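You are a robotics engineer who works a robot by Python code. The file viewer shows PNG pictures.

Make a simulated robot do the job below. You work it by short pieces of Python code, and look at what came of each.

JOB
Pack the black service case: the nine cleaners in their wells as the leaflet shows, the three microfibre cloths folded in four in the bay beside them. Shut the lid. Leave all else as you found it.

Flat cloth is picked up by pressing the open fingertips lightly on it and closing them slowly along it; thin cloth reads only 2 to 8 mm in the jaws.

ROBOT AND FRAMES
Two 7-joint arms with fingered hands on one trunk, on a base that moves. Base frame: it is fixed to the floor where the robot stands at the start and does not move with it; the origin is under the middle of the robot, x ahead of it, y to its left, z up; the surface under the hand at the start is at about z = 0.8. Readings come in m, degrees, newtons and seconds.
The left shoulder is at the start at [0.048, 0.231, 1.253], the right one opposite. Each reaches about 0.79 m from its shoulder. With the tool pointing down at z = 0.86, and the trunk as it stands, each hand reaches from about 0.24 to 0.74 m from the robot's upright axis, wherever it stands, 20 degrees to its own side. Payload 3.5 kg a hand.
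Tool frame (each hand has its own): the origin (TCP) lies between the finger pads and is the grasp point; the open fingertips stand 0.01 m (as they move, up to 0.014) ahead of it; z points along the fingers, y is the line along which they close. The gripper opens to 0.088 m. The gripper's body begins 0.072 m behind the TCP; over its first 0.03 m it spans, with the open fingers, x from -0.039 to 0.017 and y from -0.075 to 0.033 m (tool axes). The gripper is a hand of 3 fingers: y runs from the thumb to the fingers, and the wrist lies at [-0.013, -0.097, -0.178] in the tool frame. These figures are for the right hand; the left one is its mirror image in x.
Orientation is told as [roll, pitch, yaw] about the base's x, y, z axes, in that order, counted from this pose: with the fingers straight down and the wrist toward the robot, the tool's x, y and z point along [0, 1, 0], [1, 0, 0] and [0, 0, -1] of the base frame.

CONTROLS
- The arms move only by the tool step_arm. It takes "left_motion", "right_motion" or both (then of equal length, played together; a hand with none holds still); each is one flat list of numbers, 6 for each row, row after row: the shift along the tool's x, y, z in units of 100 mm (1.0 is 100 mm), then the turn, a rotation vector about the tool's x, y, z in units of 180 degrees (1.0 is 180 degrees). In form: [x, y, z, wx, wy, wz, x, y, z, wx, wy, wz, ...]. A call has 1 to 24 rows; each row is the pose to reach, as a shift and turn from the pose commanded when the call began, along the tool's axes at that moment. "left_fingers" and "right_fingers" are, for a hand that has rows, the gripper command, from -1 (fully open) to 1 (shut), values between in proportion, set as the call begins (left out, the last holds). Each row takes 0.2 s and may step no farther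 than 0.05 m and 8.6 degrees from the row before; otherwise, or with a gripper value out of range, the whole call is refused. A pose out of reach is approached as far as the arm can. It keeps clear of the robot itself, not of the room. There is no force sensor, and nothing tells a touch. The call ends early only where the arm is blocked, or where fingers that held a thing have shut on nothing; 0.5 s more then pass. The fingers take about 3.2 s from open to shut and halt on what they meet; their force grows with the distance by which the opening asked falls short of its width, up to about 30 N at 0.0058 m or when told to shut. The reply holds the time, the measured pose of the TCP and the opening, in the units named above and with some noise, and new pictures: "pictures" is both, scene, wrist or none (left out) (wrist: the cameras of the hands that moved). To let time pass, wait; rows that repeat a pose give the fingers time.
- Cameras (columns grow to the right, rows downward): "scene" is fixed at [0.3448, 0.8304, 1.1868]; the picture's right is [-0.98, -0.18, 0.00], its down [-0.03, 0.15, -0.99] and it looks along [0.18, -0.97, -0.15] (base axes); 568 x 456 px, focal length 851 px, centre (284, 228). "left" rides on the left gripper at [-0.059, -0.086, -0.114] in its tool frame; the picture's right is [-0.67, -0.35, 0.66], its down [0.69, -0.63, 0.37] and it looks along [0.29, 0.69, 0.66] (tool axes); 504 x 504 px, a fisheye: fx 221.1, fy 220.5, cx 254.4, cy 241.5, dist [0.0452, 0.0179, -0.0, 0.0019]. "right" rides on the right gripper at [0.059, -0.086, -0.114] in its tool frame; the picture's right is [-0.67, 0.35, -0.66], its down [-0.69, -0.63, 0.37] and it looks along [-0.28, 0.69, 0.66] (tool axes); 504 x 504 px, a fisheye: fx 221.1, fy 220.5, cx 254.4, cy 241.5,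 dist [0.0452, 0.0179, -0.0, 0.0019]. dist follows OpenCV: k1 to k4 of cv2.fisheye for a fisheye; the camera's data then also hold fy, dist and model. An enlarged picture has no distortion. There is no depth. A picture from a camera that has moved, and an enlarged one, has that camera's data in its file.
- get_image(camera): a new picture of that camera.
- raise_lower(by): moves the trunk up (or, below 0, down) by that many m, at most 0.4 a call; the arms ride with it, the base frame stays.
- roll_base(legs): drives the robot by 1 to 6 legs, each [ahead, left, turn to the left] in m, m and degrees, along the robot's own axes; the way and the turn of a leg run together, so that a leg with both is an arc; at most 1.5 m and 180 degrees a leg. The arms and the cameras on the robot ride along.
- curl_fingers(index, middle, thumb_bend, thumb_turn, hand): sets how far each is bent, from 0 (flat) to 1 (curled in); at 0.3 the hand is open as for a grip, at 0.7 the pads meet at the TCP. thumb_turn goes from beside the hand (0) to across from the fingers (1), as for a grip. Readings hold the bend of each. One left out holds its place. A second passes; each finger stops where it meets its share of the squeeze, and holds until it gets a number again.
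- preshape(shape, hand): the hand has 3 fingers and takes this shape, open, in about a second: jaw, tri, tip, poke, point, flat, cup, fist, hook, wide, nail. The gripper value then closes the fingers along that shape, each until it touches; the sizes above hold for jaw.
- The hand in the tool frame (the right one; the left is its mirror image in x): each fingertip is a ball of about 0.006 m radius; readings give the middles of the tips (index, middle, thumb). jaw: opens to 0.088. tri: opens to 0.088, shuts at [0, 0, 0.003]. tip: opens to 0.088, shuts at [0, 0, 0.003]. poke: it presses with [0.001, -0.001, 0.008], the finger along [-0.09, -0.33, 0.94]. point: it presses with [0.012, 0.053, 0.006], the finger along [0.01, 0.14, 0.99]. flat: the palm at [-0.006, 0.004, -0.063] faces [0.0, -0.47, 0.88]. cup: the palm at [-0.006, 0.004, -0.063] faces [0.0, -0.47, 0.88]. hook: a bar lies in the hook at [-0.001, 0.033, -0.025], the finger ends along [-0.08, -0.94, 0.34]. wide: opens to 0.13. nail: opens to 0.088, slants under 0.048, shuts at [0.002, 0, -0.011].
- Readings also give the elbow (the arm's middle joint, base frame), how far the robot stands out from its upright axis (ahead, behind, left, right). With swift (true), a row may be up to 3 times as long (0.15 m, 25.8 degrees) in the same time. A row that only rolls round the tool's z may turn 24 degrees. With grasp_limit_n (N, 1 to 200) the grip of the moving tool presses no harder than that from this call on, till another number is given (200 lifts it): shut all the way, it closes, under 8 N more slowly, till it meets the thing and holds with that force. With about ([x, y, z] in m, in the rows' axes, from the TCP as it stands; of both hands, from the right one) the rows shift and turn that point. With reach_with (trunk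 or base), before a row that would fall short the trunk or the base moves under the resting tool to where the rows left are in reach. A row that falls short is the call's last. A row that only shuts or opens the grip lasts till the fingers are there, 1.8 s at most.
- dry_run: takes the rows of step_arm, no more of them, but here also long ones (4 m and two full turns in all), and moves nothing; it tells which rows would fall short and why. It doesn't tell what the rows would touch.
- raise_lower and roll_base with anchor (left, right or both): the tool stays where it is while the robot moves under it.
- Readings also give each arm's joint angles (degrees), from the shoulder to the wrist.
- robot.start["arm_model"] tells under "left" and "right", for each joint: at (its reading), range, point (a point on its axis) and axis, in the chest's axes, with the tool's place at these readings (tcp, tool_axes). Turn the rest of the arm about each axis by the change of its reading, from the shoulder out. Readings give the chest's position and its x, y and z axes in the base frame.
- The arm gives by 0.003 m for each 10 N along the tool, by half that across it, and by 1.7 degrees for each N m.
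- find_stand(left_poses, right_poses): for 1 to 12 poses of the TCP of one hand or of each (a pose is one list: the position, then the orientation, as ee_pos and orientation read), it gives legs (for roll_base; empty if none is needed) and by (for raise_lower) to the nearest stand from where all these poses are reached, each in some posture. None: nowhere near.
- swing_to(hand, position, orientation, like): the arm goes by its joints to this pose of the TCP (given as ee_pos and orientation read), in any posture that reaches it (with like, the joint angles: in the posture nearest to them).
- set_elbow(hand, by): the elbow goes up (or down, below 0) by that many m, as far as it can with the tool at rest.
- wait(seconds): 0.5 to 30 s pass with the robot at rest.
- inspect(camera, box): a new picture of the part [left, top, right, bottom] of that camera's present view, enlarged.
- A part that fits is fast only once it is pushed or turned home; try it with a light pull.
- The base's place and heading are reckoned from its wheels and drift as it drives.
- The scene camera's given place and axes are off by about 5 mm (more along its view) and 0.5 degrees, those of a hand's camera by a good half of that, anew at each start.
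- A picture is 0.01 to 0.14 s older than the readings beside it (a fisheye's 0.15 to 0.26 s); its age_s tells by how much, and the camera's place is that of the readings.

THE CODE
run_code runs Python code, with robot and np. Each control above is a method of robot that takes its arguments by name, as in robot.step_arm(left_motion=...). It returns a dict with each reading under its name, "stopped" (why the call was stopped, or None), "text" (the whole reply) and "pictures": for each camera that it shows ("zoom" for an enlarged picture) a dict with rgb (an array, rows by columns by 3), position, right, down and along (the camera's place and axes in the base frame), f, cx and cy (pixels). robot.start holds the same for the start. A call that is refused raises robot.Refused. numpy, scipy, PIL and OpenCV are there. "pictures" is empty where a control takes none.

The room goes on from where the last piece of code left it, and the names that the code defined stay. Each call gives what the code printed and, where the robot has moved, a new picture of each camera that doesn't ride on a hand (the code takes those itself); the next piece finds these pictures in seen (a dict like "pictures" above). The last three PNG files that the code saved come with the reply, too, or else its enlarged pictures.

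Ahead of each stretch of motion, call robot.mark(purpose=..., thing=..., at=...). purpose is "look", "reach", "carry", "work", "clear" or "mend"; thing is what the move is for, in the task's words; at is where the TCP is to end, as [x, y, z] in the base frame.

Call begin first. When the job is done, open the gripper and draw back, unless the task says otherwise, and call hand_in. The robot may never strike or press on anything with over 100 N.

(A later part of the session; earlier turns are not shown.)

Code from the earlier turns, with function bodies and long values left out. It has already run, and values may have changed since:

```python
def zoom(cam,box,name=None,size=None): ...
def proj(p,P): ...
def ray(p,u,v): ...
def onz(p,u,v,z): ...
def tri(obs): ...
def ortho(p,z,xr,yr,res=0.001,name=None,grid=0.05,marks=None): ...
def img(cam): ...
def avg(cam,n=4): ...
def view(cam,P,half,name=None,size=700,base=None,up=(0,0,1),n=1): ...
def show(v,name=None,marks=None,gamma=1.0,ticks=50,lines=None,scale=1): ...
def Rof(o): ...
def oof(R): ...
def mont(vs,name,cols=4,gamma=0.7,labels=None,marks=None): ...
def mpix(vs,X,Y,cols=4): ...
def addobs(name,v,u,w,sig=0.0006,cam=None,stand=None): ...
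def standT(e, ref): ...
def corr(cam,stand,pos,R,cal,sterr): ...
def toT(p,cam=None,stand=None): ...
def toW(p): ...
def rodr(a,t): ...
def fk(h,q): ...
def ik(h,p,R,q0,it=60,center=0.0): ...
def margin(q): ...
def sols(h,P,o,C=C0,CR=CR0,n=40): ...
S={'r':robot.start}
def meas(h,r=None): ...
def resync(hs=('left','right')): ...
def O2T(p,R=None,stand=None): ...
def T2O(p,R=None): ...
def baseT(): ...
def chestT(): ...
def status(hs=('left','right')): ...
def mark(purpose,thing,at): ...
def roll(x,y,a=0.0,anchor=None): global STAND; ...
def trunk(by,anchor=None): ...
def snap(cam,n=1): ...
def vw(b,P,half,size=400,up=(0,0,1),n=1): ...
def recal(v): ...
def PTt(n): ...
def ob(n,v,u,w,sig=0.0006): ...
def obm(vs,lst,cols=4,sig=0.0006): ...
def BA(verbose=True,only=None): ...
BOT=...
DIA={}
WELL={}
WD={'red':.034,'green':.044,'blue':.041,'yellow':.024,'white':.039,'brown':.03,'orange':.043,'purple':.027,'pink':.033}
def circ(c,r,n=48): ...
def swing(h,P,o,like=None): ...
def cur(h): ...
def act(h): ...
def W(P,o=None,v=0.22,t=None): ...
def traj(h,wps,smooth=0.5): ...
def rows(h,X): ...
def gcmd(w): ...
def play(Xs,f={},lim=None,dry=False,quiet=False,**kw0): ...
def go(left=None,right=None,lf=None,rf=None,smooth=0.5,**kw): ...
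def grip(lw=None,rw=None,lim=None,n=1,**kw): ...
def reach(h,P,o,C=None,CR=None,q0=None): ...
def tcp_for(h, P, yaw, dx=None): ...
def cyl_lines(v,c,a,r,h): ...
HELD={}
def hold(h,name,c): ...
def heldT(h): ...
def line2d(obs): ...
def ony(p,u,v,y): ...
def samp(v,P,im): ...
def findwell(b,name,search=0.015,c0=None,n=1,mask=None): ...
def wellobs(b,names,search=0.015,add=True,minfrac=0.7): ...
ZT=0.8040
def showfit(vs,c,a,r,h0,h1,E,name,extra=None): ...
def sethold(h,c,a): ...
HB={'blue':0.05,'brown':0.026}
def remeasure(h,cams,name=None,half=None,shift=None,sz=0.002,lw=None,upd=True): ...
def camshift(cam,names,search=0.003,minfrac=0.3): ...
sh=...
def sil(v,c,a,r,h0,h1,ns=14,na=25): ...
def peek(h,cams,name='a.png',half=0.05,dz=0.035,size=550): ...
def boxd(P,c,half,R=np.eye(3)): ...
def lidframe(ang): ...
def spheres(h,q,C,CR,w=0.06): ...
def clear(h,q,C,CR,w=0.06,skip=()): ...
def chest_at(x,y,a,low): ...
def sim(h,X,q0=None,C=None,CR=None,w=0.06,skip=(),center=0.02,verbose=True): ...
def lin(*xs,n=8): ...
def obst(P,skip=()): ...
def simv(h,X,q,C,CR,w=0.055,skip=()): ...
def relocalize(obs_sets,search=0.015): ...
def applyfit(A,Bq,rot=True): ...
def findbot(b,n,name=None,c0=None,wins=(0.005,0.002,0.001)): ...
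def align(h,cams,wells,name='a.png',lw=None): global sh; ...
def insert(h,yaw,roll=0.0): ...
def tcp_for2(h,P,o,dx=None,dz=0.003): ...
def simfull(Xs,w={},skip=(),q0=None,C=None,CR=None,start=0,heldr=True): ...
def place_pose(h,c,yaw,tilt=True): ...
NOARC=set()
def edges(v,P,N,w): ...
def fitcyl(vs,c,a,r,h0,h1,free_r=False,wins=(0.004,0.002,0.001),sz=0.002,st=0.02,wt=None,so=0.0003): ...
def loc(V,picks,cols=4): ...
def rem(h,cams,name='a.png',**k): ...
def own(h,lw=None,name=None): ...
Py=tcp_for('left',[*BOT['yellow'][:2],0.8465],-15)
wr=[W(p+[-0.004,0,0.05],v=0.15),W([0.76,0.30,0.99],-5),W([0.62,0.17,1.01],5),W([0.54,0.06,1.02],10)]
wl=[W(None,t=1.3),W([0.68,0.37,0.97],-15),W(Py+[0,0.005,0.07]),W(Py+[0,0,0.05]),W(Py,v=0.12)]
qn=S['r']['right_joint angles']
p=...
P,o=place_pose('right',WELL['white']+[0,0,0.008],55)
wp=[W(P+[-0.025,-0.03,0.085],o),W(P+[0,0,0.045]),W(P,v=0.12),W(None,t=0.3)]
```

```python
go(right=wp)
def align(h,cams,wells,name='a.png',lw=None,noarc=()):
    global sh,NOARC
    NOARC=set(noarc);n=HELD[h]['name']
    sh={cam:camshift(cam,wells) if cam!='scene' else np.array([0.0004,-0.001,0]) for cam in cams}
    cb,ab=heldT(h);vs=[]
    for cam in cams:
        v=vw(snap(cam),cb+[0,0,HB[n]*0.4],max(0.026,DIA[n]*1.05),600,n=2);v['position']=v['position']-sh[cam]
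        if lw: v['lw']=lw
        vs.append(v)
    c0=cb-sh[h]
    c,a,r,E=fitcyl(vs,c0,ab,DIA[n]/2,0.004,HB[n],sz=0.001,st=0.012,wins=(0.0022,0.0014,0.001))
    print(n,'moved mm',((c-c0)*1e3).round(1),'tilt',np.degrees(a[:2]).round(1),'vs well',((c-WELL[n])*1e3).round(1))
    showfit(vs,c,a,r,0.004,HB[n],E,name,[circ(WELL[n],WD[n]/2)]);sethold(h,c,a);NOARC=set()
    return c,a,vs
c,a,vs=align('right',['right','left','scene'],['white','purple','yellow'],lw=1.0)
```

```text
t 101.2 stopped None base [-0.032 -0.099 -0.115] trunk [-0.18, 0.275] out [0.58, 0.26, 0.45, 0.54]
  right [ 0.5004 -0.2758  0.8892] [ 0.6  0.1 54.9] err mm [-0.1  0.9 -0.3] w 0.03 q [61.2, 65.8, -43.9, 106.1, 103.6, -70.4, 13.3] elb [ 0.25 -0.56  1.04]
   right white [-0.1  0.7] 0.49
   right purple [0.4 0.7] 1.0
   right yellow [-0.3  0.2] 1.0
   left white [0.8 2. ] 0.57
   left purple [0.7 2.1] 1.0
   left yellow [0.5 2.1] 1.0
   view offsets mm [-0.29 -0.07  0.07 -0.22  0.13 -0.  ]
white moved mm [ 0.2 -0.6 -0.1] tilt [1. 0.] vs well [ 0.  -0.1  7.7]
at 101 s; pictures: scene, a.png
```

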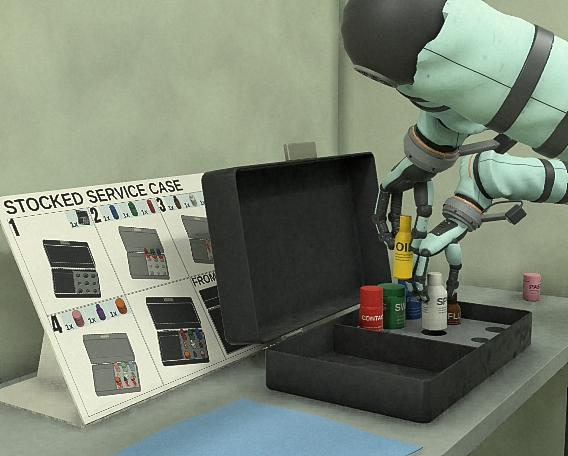

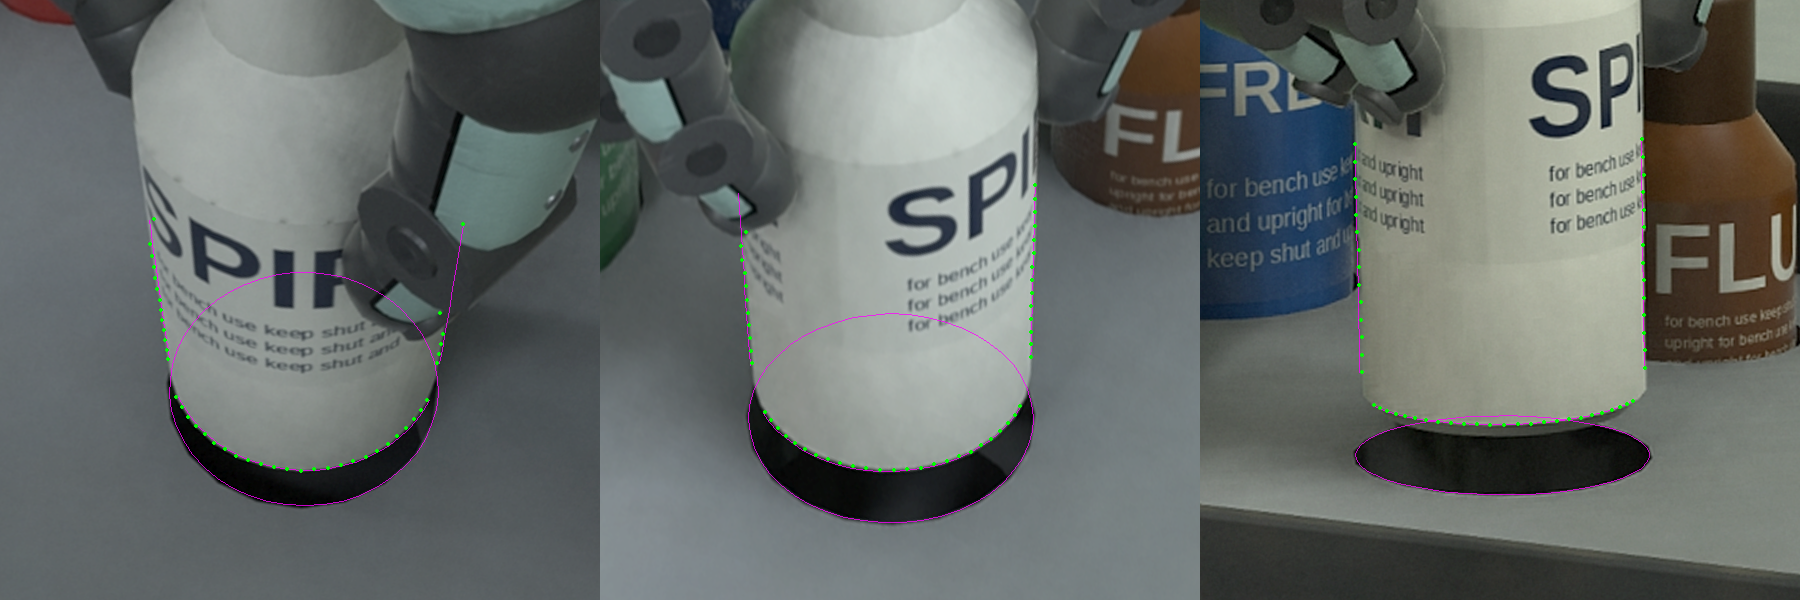

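```python
P,o=insert('right',55)
peek('right',['right','left','scene'],half=0.055,dz=0.045);print(S['r']['right_fingertips'])
```

```text
t 103.1 stopped None base [-0.032 -0.099 -0.115] trunk [-0.18, 0.275] out [0.58, 0.26, 0.45, 0.54]
  right [ 0.4996 -0.2757  0.8587] [ 0.  -0.1 54.9] err mm [0.1 0.1 0.3] w 0.03 q [57.7, 64.2, -44.6, 105.7, 98.8, -67.0, 11.4] elb [ 0.24 -0.56  1.02]
[[0.0055, 0.0195, 0.0025], [-0.0083, 0.0209, 0.0035], [0.0006, -0.0227, 0.0014]]
at 103 s; pictures: scene, a.png
```

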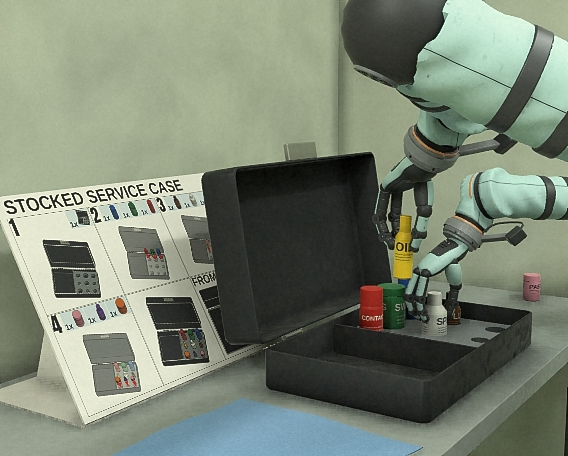

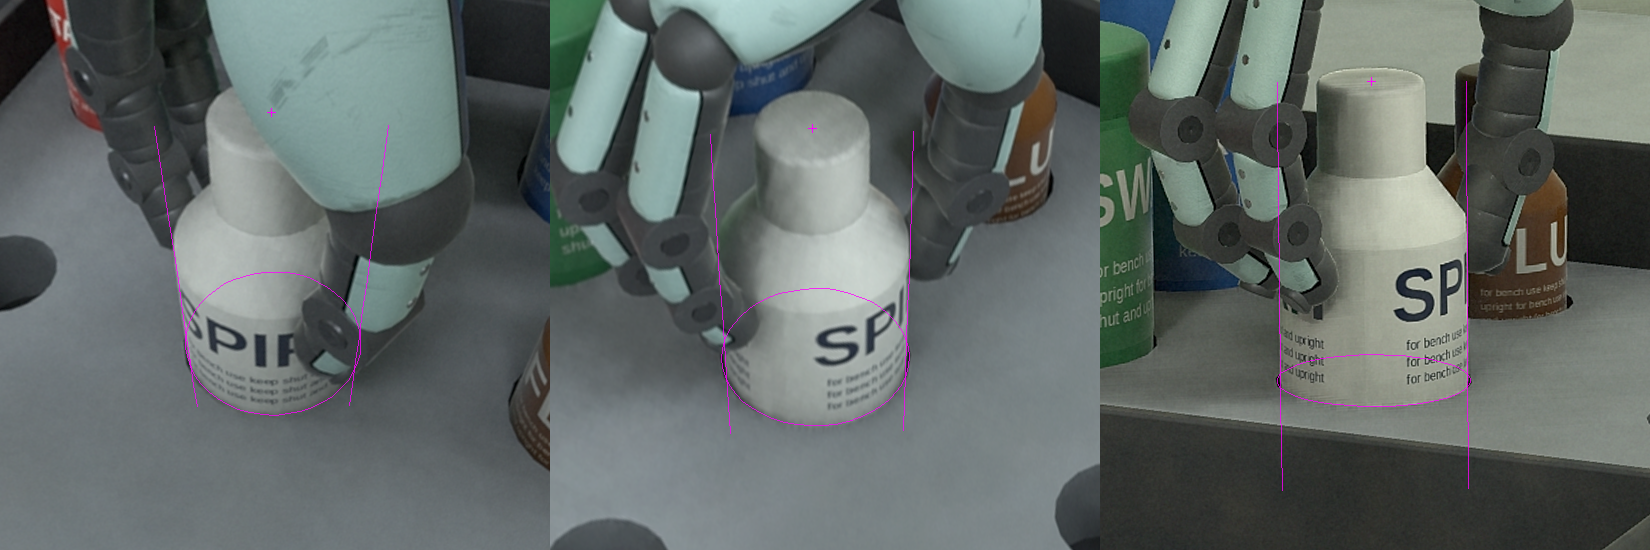

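```python
mark('clear','white cleaner',P+[0,0,0.07])
grip(rw=0.047);HELD.pop('right');BOT['white']=np.array([*WELL['white'][:2],0.895]);resync()
p=cur('right')[:3]
Pl,ol=place_pose('left',WELL['yellow']+[0,0,0.008],-22)
wr=[W(p+[0,0,0.06],v=0.15),W([0.48,-0.36,0.965],40),W([0.46,-0.51,0.96],12)]
wl=[W(None,t=1.0),W(Pl+[-0.012,0.02,0.08],ol),W(Pl+[0,0,0.04]),W(Pl,v=0.12),W(None,t=0.3)]
simfull({'right':traj('right',wr),'left':traj('left',wl)},w={'right':0.047,'left':0.02},start=2)
mark('carry','yellow cleaner',Pl-[0,0,0.031])
go(left=wl,right=wr,rf=0.05)
c,a,vs=align('left',['left','right','scene'],['yellow','orange','purple'],noarc=['scene'])
```

```text
t 104.3 stopped None base [-0.032 -0.099 -0.115] trunk [-0.18, 0.275] out [0.58, 0.26, 0.45, 0.54]
  right [ 0.4996 -0.2757  0.859 ] [ 0.  -0.1 54.9] err mm [0.1 0.1 0.6] w 0.0456 q [57.7, 64.2, -44.6, 105.7, 98.8, -67.0, 11.4] elb [ 0.24 -0.56  1.03]
16 rows err 0.0001 margin 20 [(0.003, 'l', 'case', 'load', 13), (0.01, 'r', 'white', 'fing', 2), (0.019, 'l', 'red', 'fing', 11), (0.025, 'r', 'brown', 'thumb', 2), (0.027, 'l', 'white', 'fing', 11)] {'right': [41.0, 109.0, -35.0, 111.0, 110.0, -49.0, 26.0], 'left': [110.0, 21.0, -94.0, 85.0, 81.0, -68.0, 98.0]}
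t 107.5 stopped None base [-0.032 -0.099 -0.115] trunk [-0.18, 0.275] out [0.58, 0.26, 0.3, 0.6]
  left [ 0.5006 -0.2132  0.8817] [  0.1   0.1 -21.8] err mm [-0.  -0.5  0.2] w 0.0148 q [109.3, 21.9, -93.0, 86.6, 80.3, -69.2, 98.6] elb [0.36 0.1  1.15]
  right [ 0.4602 -0.5108  0.9594] [-0.1 -0.3 12. ] err mm [ 0.2 -0.8 -0.6] w 0.0499 q [42.0, 109.6, -35.9, 111.7, 109.6, -48.3, 26.8] elb [ 0.09 -0.62  1.19]
   left yellow [0.5 0.4] 0.51
   left orange [1.1 0.4] 0.99
   left purple [1.1 0.8] 1.0
   right yellow [0.5 0.6] 0.61
   right orange [0.6 0.6] 0.92
   right purple [0.7 0.5] 1.0
   view offsets mm [ 0.11  0.13 -0.04 -0.18 -0.01 -0.  ]
yellow moved mm [-0.4  0.1 -0.2] tilt [-1.7  0.5] vs well [-1.4 -1.   8. ]
at 108 s; pictures: scene, a.png
```

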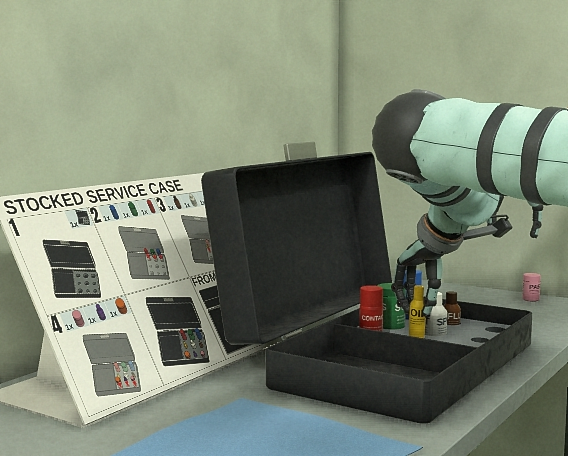

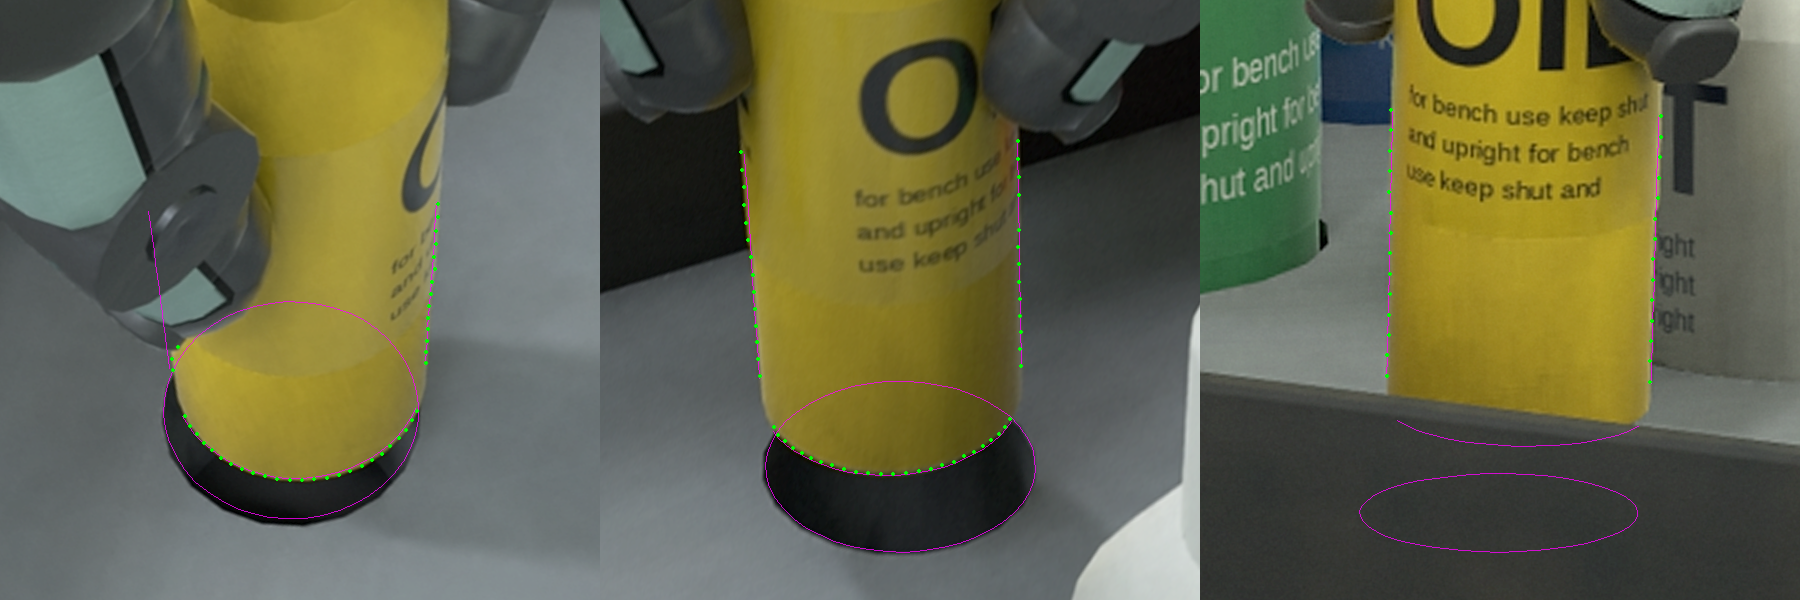

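```python
HELD['left']['c']=HELD['left']['c']+O2T(*meas('left'))[1].T@np.array([0.0002,0,0])
P,o=insert('left',-22)
peek('left',['left','right','scene'],half=0.05,dz=0.04);print(S['r']['left_fingertips'])
c,I=findbot(snap('right'),'pink','b.png')
```

```text
t 109.3 stopped None base [-0.032 -0.099 -0.115] trunk [-0.18, 0.275] out [0.58, 0.26, 0.3, 0.6]
  left [ 0.5031 -0.2127  0.8506] [ -0.2   2.1 -22.2] err mm [ 0.1 -0.1  0.1] w 0.0144 q [106.8, 19.9, -94.9, 83.1, 79.5, -65.9, 96.1] elb [0.36 0.1  1.13]
[[-0.0042, 0.0121, 0.0037], [0.0088, 0.0124, 0.0037], [0.0001, -0.0172, 0.003]]
pink [ 0.4819 -0.6885  0.804 ] [1.9 1.5 0. ]
at 109 s; pictures: scene, a.png, b.png
```

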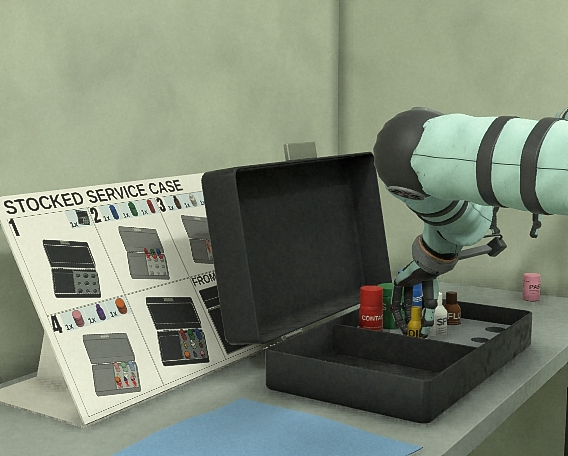

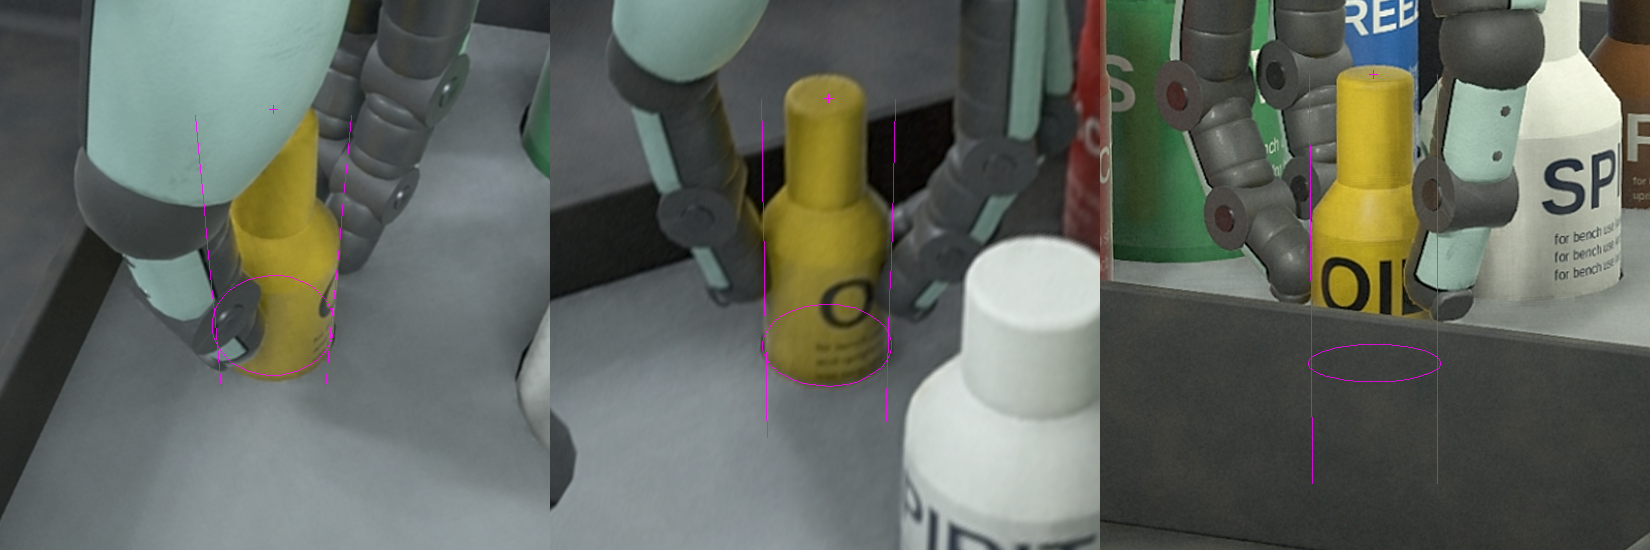

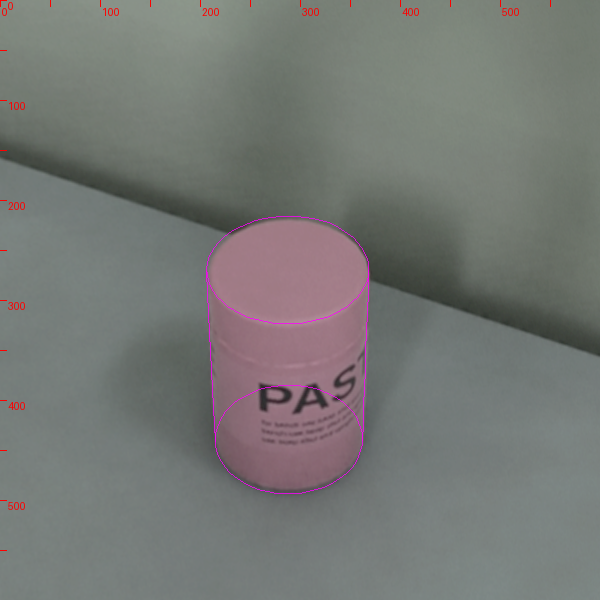

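```python
BOT['pink'][:2]=c[:2]-[0.0005,0.0005]
mark('clear','yellow cleaner',P+[0,0,0.07])
grip(lw=0.034);HELD.pop('left');BOT['yellow']=np.array([*WELL['yellow'][:2],0.887]);resync()
p=cur('left')[:3]
Pp=tcp_for('right',[*BOT['pink'][:2],0.8425],-28)
wl=[W(p+[0,0,0.06],v=0.15),W([0.47,-0.15,0.98],-25),W([0.44,-0.06,1.0],-25)]
wr=[W(Pp+[-0.003,0.03,0.065],-28),W(Pp+[0,0,0.04]),W(Pp,v=0.12)]
simfull({'right':traj('right',wr),'left':traj('left',wl)},w={'right':0.05,'left':0.034},start=2,skip=('pink','table'))
mark('reach','pink cleaner',Pp)
go(left=wl,right=wr)
grip(rw=0,lim=10);print(S['r']['right_fingertips'])
hold('right','pink',[*BOT['pink'][:2],ZT]);own('right',name='a.png');resync()
p=cur('right')[:3];P,o=place_pose('right',WELL['pink']+[0,0,0.008],35)
wr=[W(p+[0,0.003,0.05],v=0.15),W([0.46,-0.58,0.935],-12),W(P+[-0.004,-0.03,0.06],o),W(P+[0,0,0.04]),W(P,v=0.12),W(None,t=0.3)]
q=simfull({'right':traj('right',wr)},w={'right':0.028,'left':0.034},start=2)
```

```text
t 110.7 stopped None base [-0.032 -0.099 -0.115] trunk [-0.18, 0.275] out [0.59, 0.26, 0.3, 0.6]
  left [ 0.5031 -0.2127  0.8506] [ -0.2   2.1 -22.2] err mm [ 0.1 -0.1  0.1] w 0.0312 q [106.8, 19.9, -94.9, 83.1, 79.5, -65.9, 96.1] elb [0.36 0.1  1.13]
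10 rows err 0.0001 margin 22 [(0.011, 'l', 'yellow', 'fing', 2), (0.022, 'l', 'red', 'fing', 2), (0.034, 'l', 'white', 'fing', 2), (0.036, 'l', 'green', 'fing', 2), (0.064, 'r', 'wallR', 'fing', 7)] {'right': [36.0, 96.0, -44.0, 85.0, 83.0, -46.0, 57.0], 'left': [118.0, 58.0, -89.0, 122.0, 93.0, -72.0, 93.0]}
t 113.3 stopped None base [-0.032 -0.099 -0.115] trunk [-0.18, 0.275] out [0.56, 0.26, 0.43, 0.64]
  left [ 0.4393 -0.0606  0.9999] [  0.1   0.  -24.9] err mm [-0.7 -0.6 -0.1] w 0.0312 q [118.8, 58.2, -89.2, 122.4, 92.9, -72.4, 93.9] elb [0.3  0.27 1.24]
  right [ 0.4827 -0.6874  0.8424] [  0.   -0.1 -27.6] err mm [ 0.6  0.3 -0.1] w 0.0499 q [34.5, 95.8, -42.5, 85.6, 83.1, -45.8, 57.1] elb [ 0.12 -0.63  1.12]
t 115.0 stopped None base [-0.032 -0.099 -0.115] trunk [-0.18, 0.275] out [0.56, 0.26, 0.43, 0.63]
  right [ 0.4828 -0.6874  0.8423] [  0.   -0.1 -27.6] err mm [ 0.7  0.2 -0.2] w 0.0257 q [34.5, 95.8, -42.5, 85.6, 83.1, -45.8, 57.1] elb [ 0.12 -0.63  1.12]
[[0.0056, 0.0174, 0.0024], [-0.0094, 0.0181, 0.003], [0.0, -0.0213, 0.0013]]
pink own fit moved [-1.   1.6 -0. ] [-0.  0.]
17 rows err 0.0001 margin 17 [(0.002, 'r', 'case', 'load', 14), (0.022, 'r', 'brown', 'fing', 13), (0.03, 'r', 'table', 'load', 14), (0.034, 'r', 'white', 'knuck', 14), (0.087, 'r', 'blue', 'knuck', 11)] {'right': [44.0, 86.0, -38.0, 127.0, 87.0, -58.0, 38.0]}
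at 115 s; pictures: scene, a.png
```

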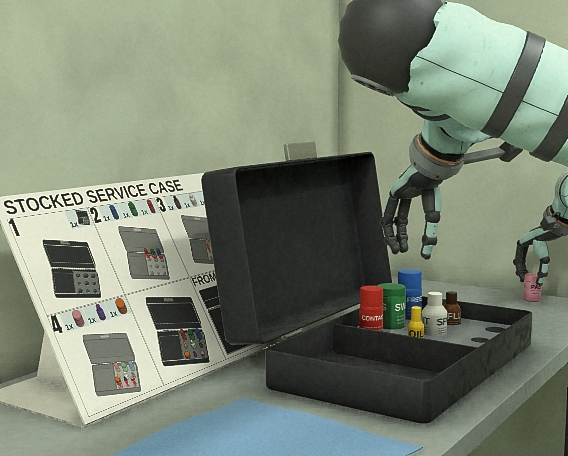

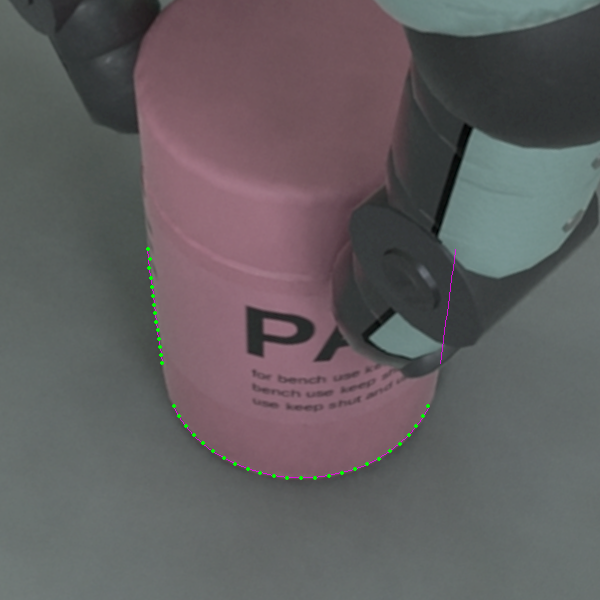

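```python
mark('carry','pink cleaner',P-[0,0,0.031])
go(right=wr)
c,a,vs=align('right',['right','left','scene'],['pink','purple'],noarc=['scene'])
```

```text
t 118.6 stopped None base [-0.032 -0.099 -0.115] trunk [-0.18, 0.275] out [0.53, 0.26, 0.43, 0.59]
  right [ 0.4293 -0.3443  0.8791] [ 0.1  0.  34.9] err mm [0.9 0.5 0.5] w 0.0254 q [46.6, 87.0, -40.3, 127.3, 86.9, -57.3, 38.6] elb [ 0.16 -0.62  1.09]
   right pink [0.3 1. ] 0.56
   right purple [0.1 0.6] 1.0
   left pink [0.8 2.3] 0.59
   left purple [0.6 2.2] 1.0
   view offsets mm [ 0.03  0.03  0.01 -0.05 -0.01  0.01]
pink moved mm [ 0.7 -0.6  0. ] tilt [-0.1 -0. ] vs well [ 1.3 -0.8  8.5]
at 119 s; pictures: scene, a.png
```

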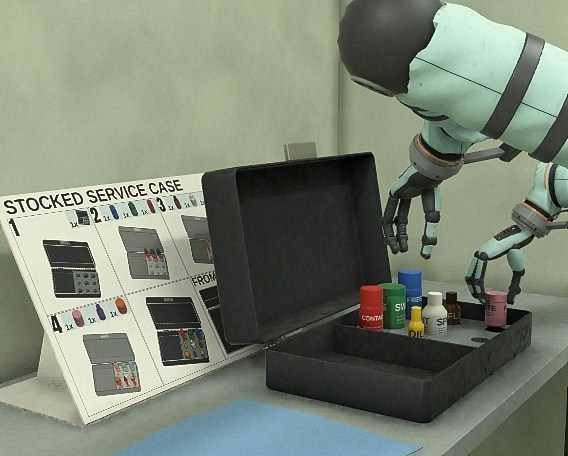

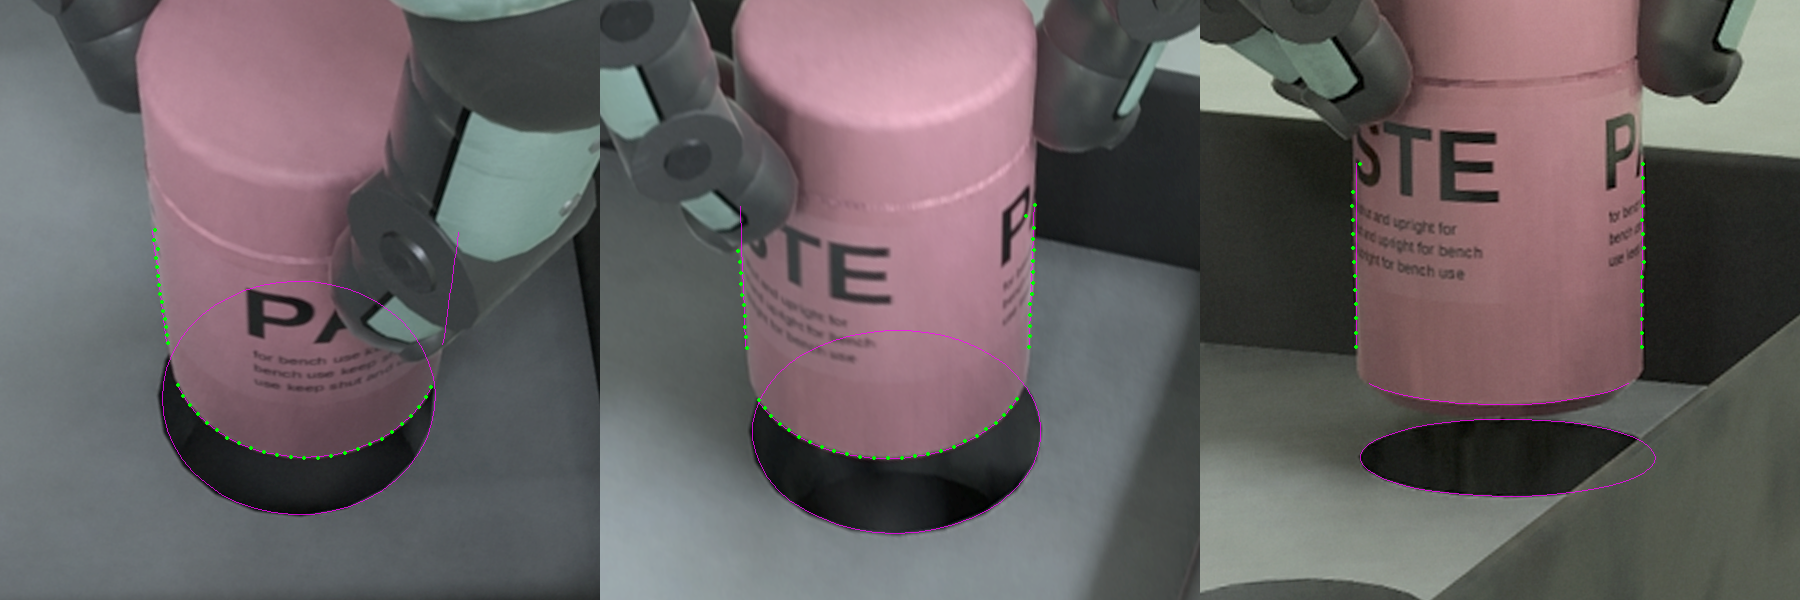

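```python
P,o=insert('right',35)
peek('right',['right','left','scene'],half=0.045,dz=0.035);print(S['r']['right_fingertips'])
```

```text
t 120.2 stopped None base [-0.032 -0.099 -0.115] trunk [-0.18, 0.275] out [0.53, 0.26, 0.43, 0.59]
  right [ 0.4286 -0.3437  0.8478] [ 0.2  0.  34.9] err mm [ 0.6 -0.2  0.3] w 0.0254 q [43.3, 84.1, -41.9, 126.0, 80.6, -55.1, 38.7] elb [ 0.16 -0.62  1.07]
[[0.0056, 0.0174, 0.0024], [-0.009, 0.0174, 0.0036], [-0.0004, -0.0216, 0.0026]]
at 120 s; pictures: scene, a.png
```

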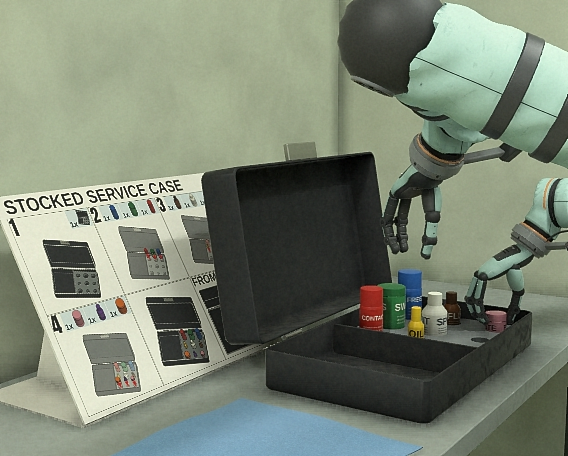

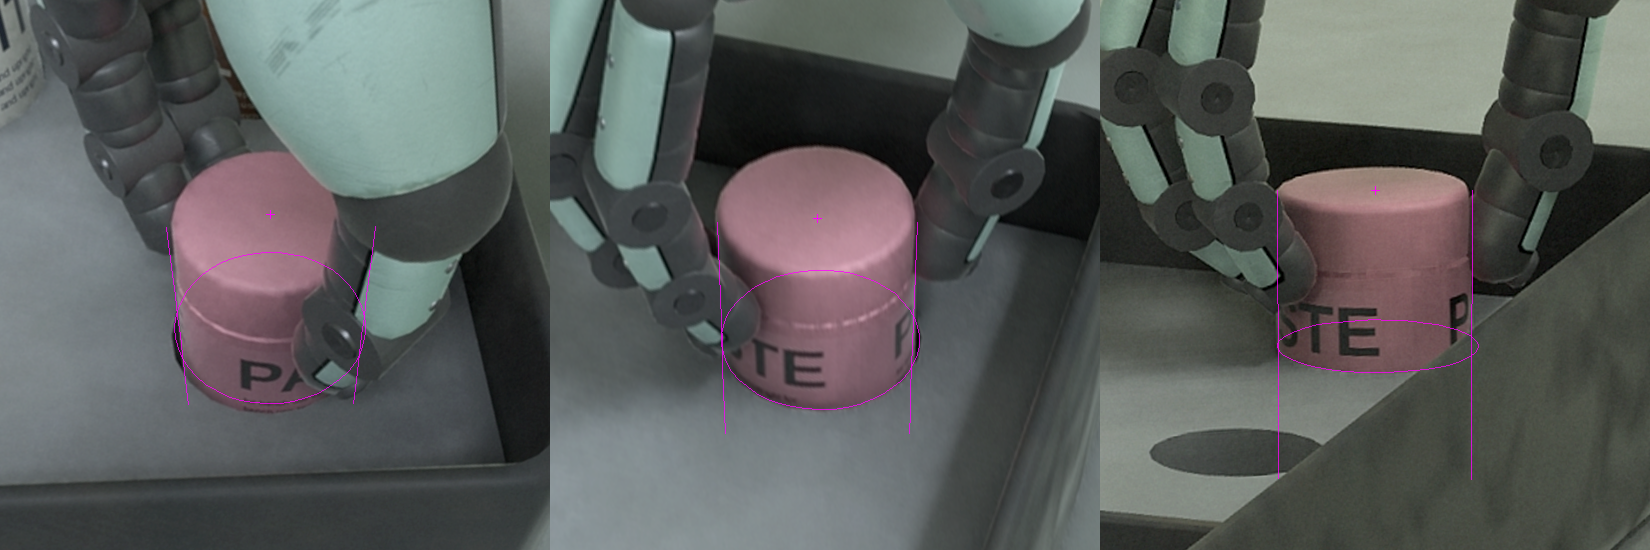

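```python
mark('clear','pink cleaner',P+[0,0,0.12])
grip(rw=0.041);HELD.pop('right');BOT['pink']=np.array([*WELL['pink'][:2],0.859]);resync()
p=cur('right')[:3]
go(right=[W(p+[0,0,0.06],v=0.15),W([0.45,-0.33,0.975],25)],rf=0.044)
mark('reach','purple cleaner',[0.692,0.546,0.838])
r=roll(0.106,0.385,0);status()
L9=snap('left');R9=snap('right')
V=[];lab=[];mk=[]
for b,ns in((L9,'bfl yfr lbl ltl orange purple'),(R9,'bfr bfl yfr lbl orange purple')):
    for n in ns.split():
        V.append(vw(b,PTt(n),0.035,300));lab.append(n+' '+b['cam']);mk.append([PTt(n)])
mont(V,'c.png',labels=lab,marks=mk)
```

```text
t 121.5 stopped None base [-0.032 -0.099 -0.115] trunk [-0.18, 0.275] out [0.53, 0.26, 0.43, 0.59]
  right [ 0.4288 -0.3439  0.8479] [ 0.1  0.  34.9] err mm [ 0.8 -0.4  0.4] w 0.0402 q [43.3, 84.1, -41.8, 126.1, 80.6, -55.2, 38.7] elb [ 0.16 -0.62  1.07]
t 123.0 stopped None base [-0.032 -0.099 -0.115] trunk [-0.18, 0.275] out [0.54, 0.26, 0.43, 0.58]
  right [ 0.4494 -0.3302  0.9755] [-0.2  0.1 25. ] err mm [-0.6 -0.2  0.5] w 0.0429 q [64.7, 86.6, -39.9, 126.7, 99.3, -76.4, 57.6] elb [ 0.19 -0.6   1.12]
t 126.4 stopped None base [0.109 0.396 0.085] trunk [-0.179, 0.276] out [0.54, 0.26, 0.43, 0.57]
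  left [0.58   0.4313 0.9996] [  0.1   0.  -25.2] err mm [0. 0. 0.] w 0.0312 q [119.1, 58.3, -89.1, 122.4, 93.3, -72.6, 93.9] elb [0.44 0.76 1.24]
  right [0.5886 0.1614 0.9748] [-0.1  0.1 24.8] err mm [0. 0. 0.] w 0.0429 q [64.6, 86.6, -39.9, 126.7, 99.2, -76.2, 57.5] elb [ 0.32 -0.11  1.12]
at 126 s; pictures: scene, c.png
```

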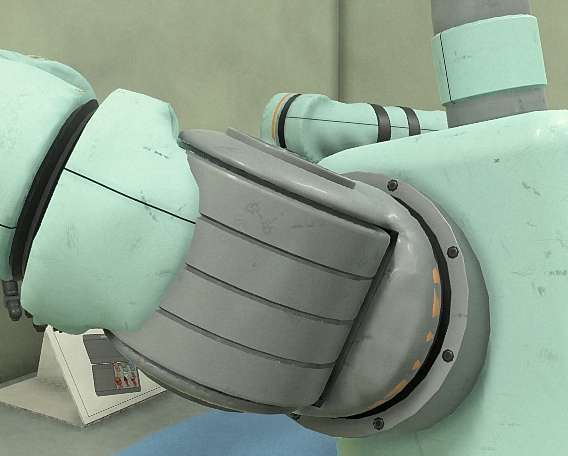

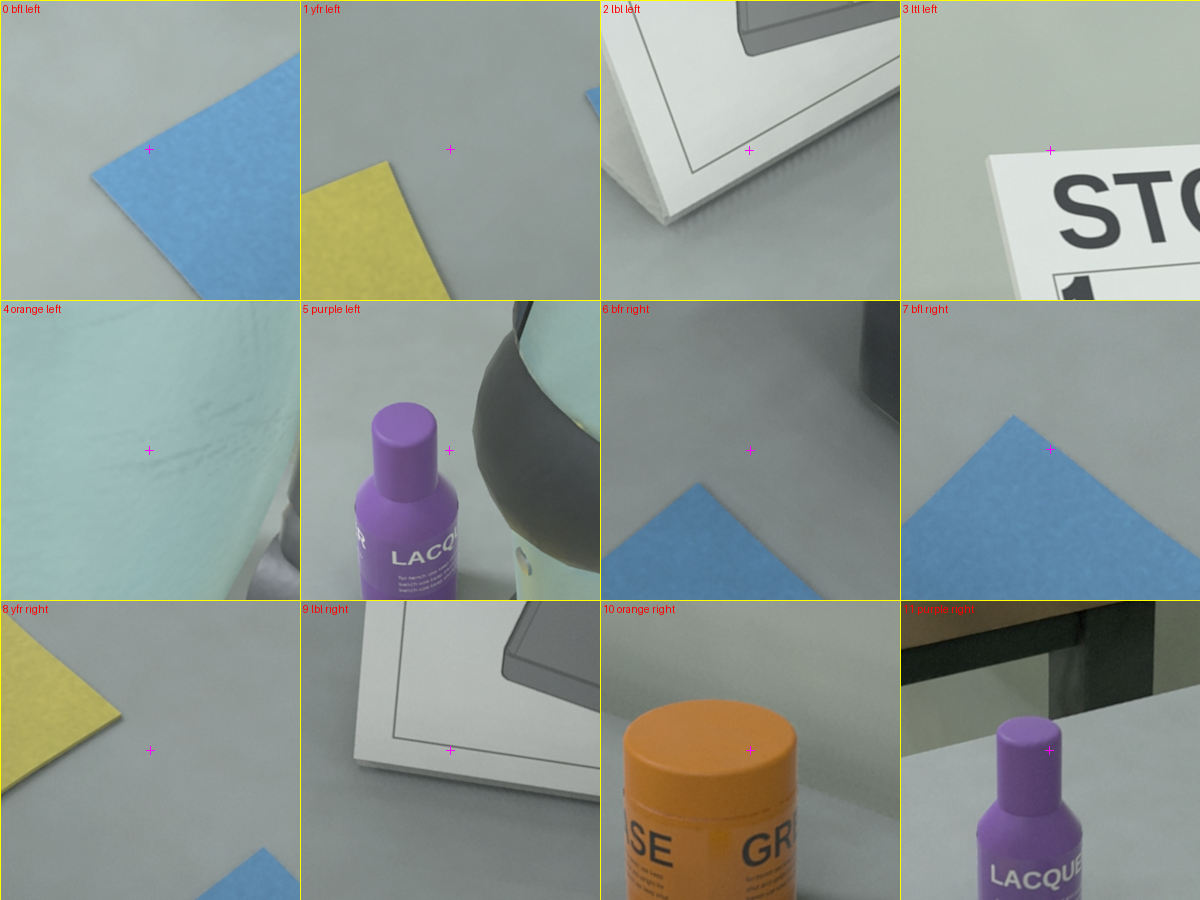

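```python
loc(V,[('bfl',90,176),('yfr',388,161),('lbl',693,173),('ltl',990,155),('purple',405,423),('bfr',699,482),('bfl',1014,415),('yfr',122,715),('lbl',394,738),('orange',710,734),('purple',1029,729)])
resync()
Po=tcp_for('left',[*BOT['orange'][:2],0.8435],-12)
wl=[W([0.75,0.465,0.96],-15),W(Po+[-0.006,0,0.055],-12),W(Po+[0,0,0.035]),W(Po,v=0.12)]
q=simfull({'left':traj('left',wl)},w={'right':0.044,'left':0.062},skip=('orange','table'))
go(left=wl,dry=True)
```

```text
stand corr [ -7.3 -12. ] -0.02 resid mm [1.2 0.5 0.9 0.8 0.3 0.4 0.9 1.3 0.8 0.8 1.1] [0.107 0.382 0.067]
11 rows err 0.0002 margin 23 [(0.05, 'l', 'wallB', 'fing', 8), (0.063, 'l', 'purple', 'thumb', 5), (0.19, 'l', 'leaflet', 'cam', 9), (0.191, 'arms', 'cam', 'cam', 0), (0.377, 'l', 'lid', 'fing', 0)] {'left': [94.0, 25.0, -85.0, 34.0, 97.0, -51.0, 36.0]}
11 rows; every row is in reach
left fingertips at the last pose, as now bent (base frame): [[0.996, 0.107, 0.839], [1.004, 0.119, 0.839], [0.96, 0.138, 0.84]]
at 126 s; pictures: scene
```

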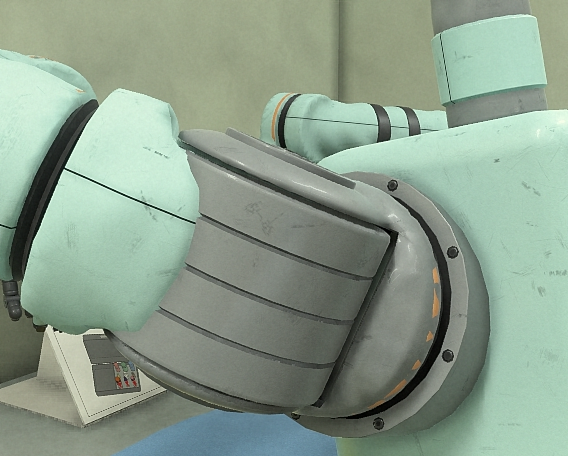

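```python
mark('reach','orange cleaner',Po)
go(left=wl,lf=0.062)
grip(lw=0,lim=11);print(S['r']['left_fingertips'])
hold('left','orange',[*BOT['orange'][:2],ZT]);own('left',name='a.png');resync()
p=cur('left')[:3];Pp=tcp_for('right',[*BOT['purple'][:2],0.8405],35)
wl=[W(p+[-0.003,0,0.05],v=0.15),W([0.80,0.58,0.97],-12),W([0.68,0.72,1.0],-10)]
wr=[W(None,t=0.5),W([0.63,0.34,0.955],32),W(Pp+[-0.003,-0.01,0.07],35),W(Pp+[0,0,0.045]),W(Pp,v=0.12)]
q=simfull({'left':traj('left',wl),'right':traj('right',wr)},w={'right':0.044,'left':0.036},skip=('table',))
```

```text
t 129.5 stopped None base [0.107 0.382 0.067] trunk [-0.179, 0.276] out [0.81, 0.26, 0.32, 0.58]
  left [0.8547 0.4835 0.8433] [  0.2   0.1 -12. ] err mm [-0.2 -1.3 -0.2] w 0.0636 q [93.7, 26.4, -82.7, 36.9, 94.2, -51.9, 38.2] elb [0.5  0.63 1.08]
t 131.6 stopped None base [0.107 0.382 0.067] trunk [-0.179, 0.276] out [0.8, 0.26, 0.32, 0.58]
  left [0.8547 0.4836 0.8432] [  0.2   0.2 -12.1] err mm [-0.3 -1.2 -0.3] w 0.0328 q [93.7, 26.4, -82.7, 36.9, 94.3, -52.0, 38.1] elb [0.5  0.63 1.08]
[[-0.0044, 0.0185, 0.0029], [0.0083, 0.0198, 0.0042], [-0.0009, -0.0279, 0.0023]]
orange own fit moved [ 2.   2.2 -0. ] [-0.  0.]
17 rows err 0.0001 margin 18 [(0.003, 'r', 'purple', 'fing', 13), (0.063, 'l', 'wallB', 'fing', 0), (0.07, 'l', 'purple', 'flange', 0), (0.105, 'r', 'lid', 'elbow', 8), (0.12, 'r', 'yellow', 'elbow', 6)] {'left': [97.0, 91.0, -80.0, 102.0, 105.0, -63.0, 45.0], 'right': [88.0, 6.0, -64.0, 58.0, 68.0, -70.0, 56.0]}
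at 132 s; pictures: scene, a.png
```

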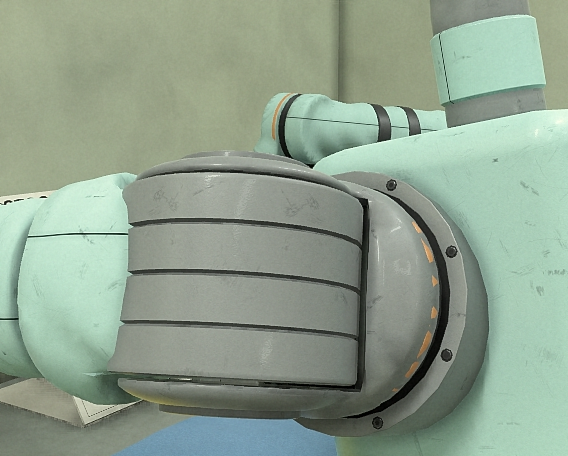

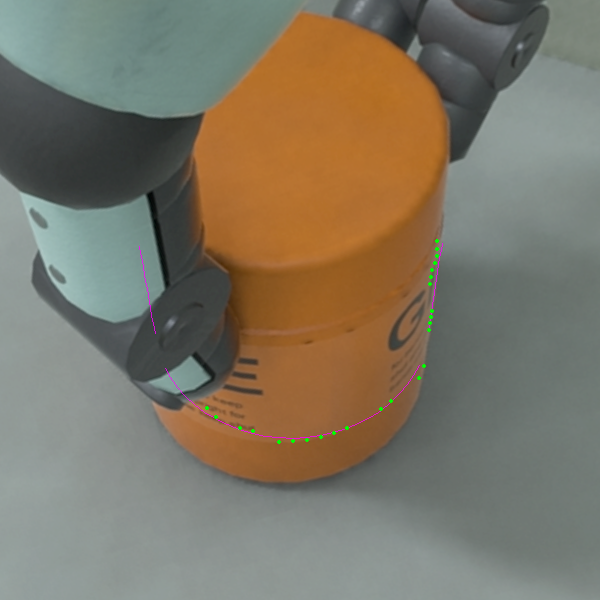

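```python
HELD['left']['c'][:2]=[0.003,-0.004]
own('left',name='a.png');print(HELD['left'])
```

```text
orange own fit moved [-0.8 -0.7 -0. ] [-0.  0.]
{'name': 'orange', 'c': array([ 0.0022, -0.0047,  0.0392]), 'a': array([ 0.004 , -0.0039, -1.    ])}
at 132 s; pictures: a.png
```

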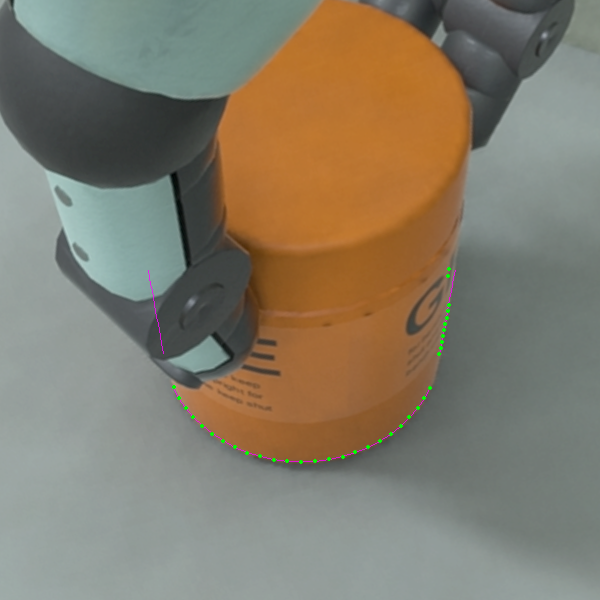

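```python
mark('reach','purple cleaner',Pp)
go(left=wl,right=wr)
grip(rw=0,lim=9);print(S['r']['right_fingertips'])
hold('right','purple',[*BOT['purple'][:2],ZT]);own('right',name='a.png');resync()
p=cur('right')[:3]
wr=[W(p+[-0.002,-0.002,0.05],v=0.15),W([0.64,0.42,0.96],32),W([0.585,0.17,0.975],25)]
wl=[W(None,t=0.6),W([0.60,0.50,0.99],-30)]
q=simfull({'left':traj('left',wl),'right':traj('right',wr)},w={'right':0.022,'left':0.036},skip=('table',))
```

```text
t 136.1 stopped None base [0.107 0.382 0.067] trunk [-0.179, 0.276] out [0.64, 0.26, 0.57, 0.31]
  left [0.6797 0.7202 0.9987] [-0.4 -0.3 -9.6] err mm [-0.3  0.2 -1.3] w 0.0308 q [99.2, 91.4, -82.5, 103.2, 104.3, -61.6, 46.2] elb [0.32 0.88 1.19]
  right [0.6918 0.547  0.84  ] [-0.1  0.1 35.2] err mm [ 0.6 -0.4 -0.5] w 0.0429 q [88.2, 6.4, -64.1, 58.7, 68.1, -70.5, 56.9] elb [0.48 0.23 1.03]
t 137.7 stopped None base [0.107 0.382 0.067] trunk [-0.179, 0.276] out [0.64, 0.26, 0.57, 0.31]
  right [0.6917 0.5472 0.84  ] [-0.1  0.1 35.2] err mm [ 0.5 -0.3 -0.5] w 0.0191 q [88.2, 6.4, -64.1, 58.7, 68.1, -70.5, 56.9] elb [0.48 0.23 1.03]
[[0.0055, 0.0151, 0.0031], [-0.01, 0.0133, 0.0032], [0.0, -0.018, 0.0015]]
purple own fit moved [-2.7  0.9  0. ] [-0.  0.]
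13 rows err 0.0002 margin 17 [(0.106, 'r', 'lid', 'elbow', 6), (0.122, 'r', 'yellow', 'elbow', 8), (0.128, 'arms', 'load', 'knuck', 1), (0.13, 'r', 'red', 'elbow', 9), (0.132, 'r', 'white', 'elbow', 10)] {'left': [107.0, 72.0, -82.0, 123.0, 94.0, -67.0, 71.0], 'right': [65.0, 82.0, -39.0, 127.0, 98.0, -81.0, 62.0]}
at 138 s; pictures: scene, a.png
```

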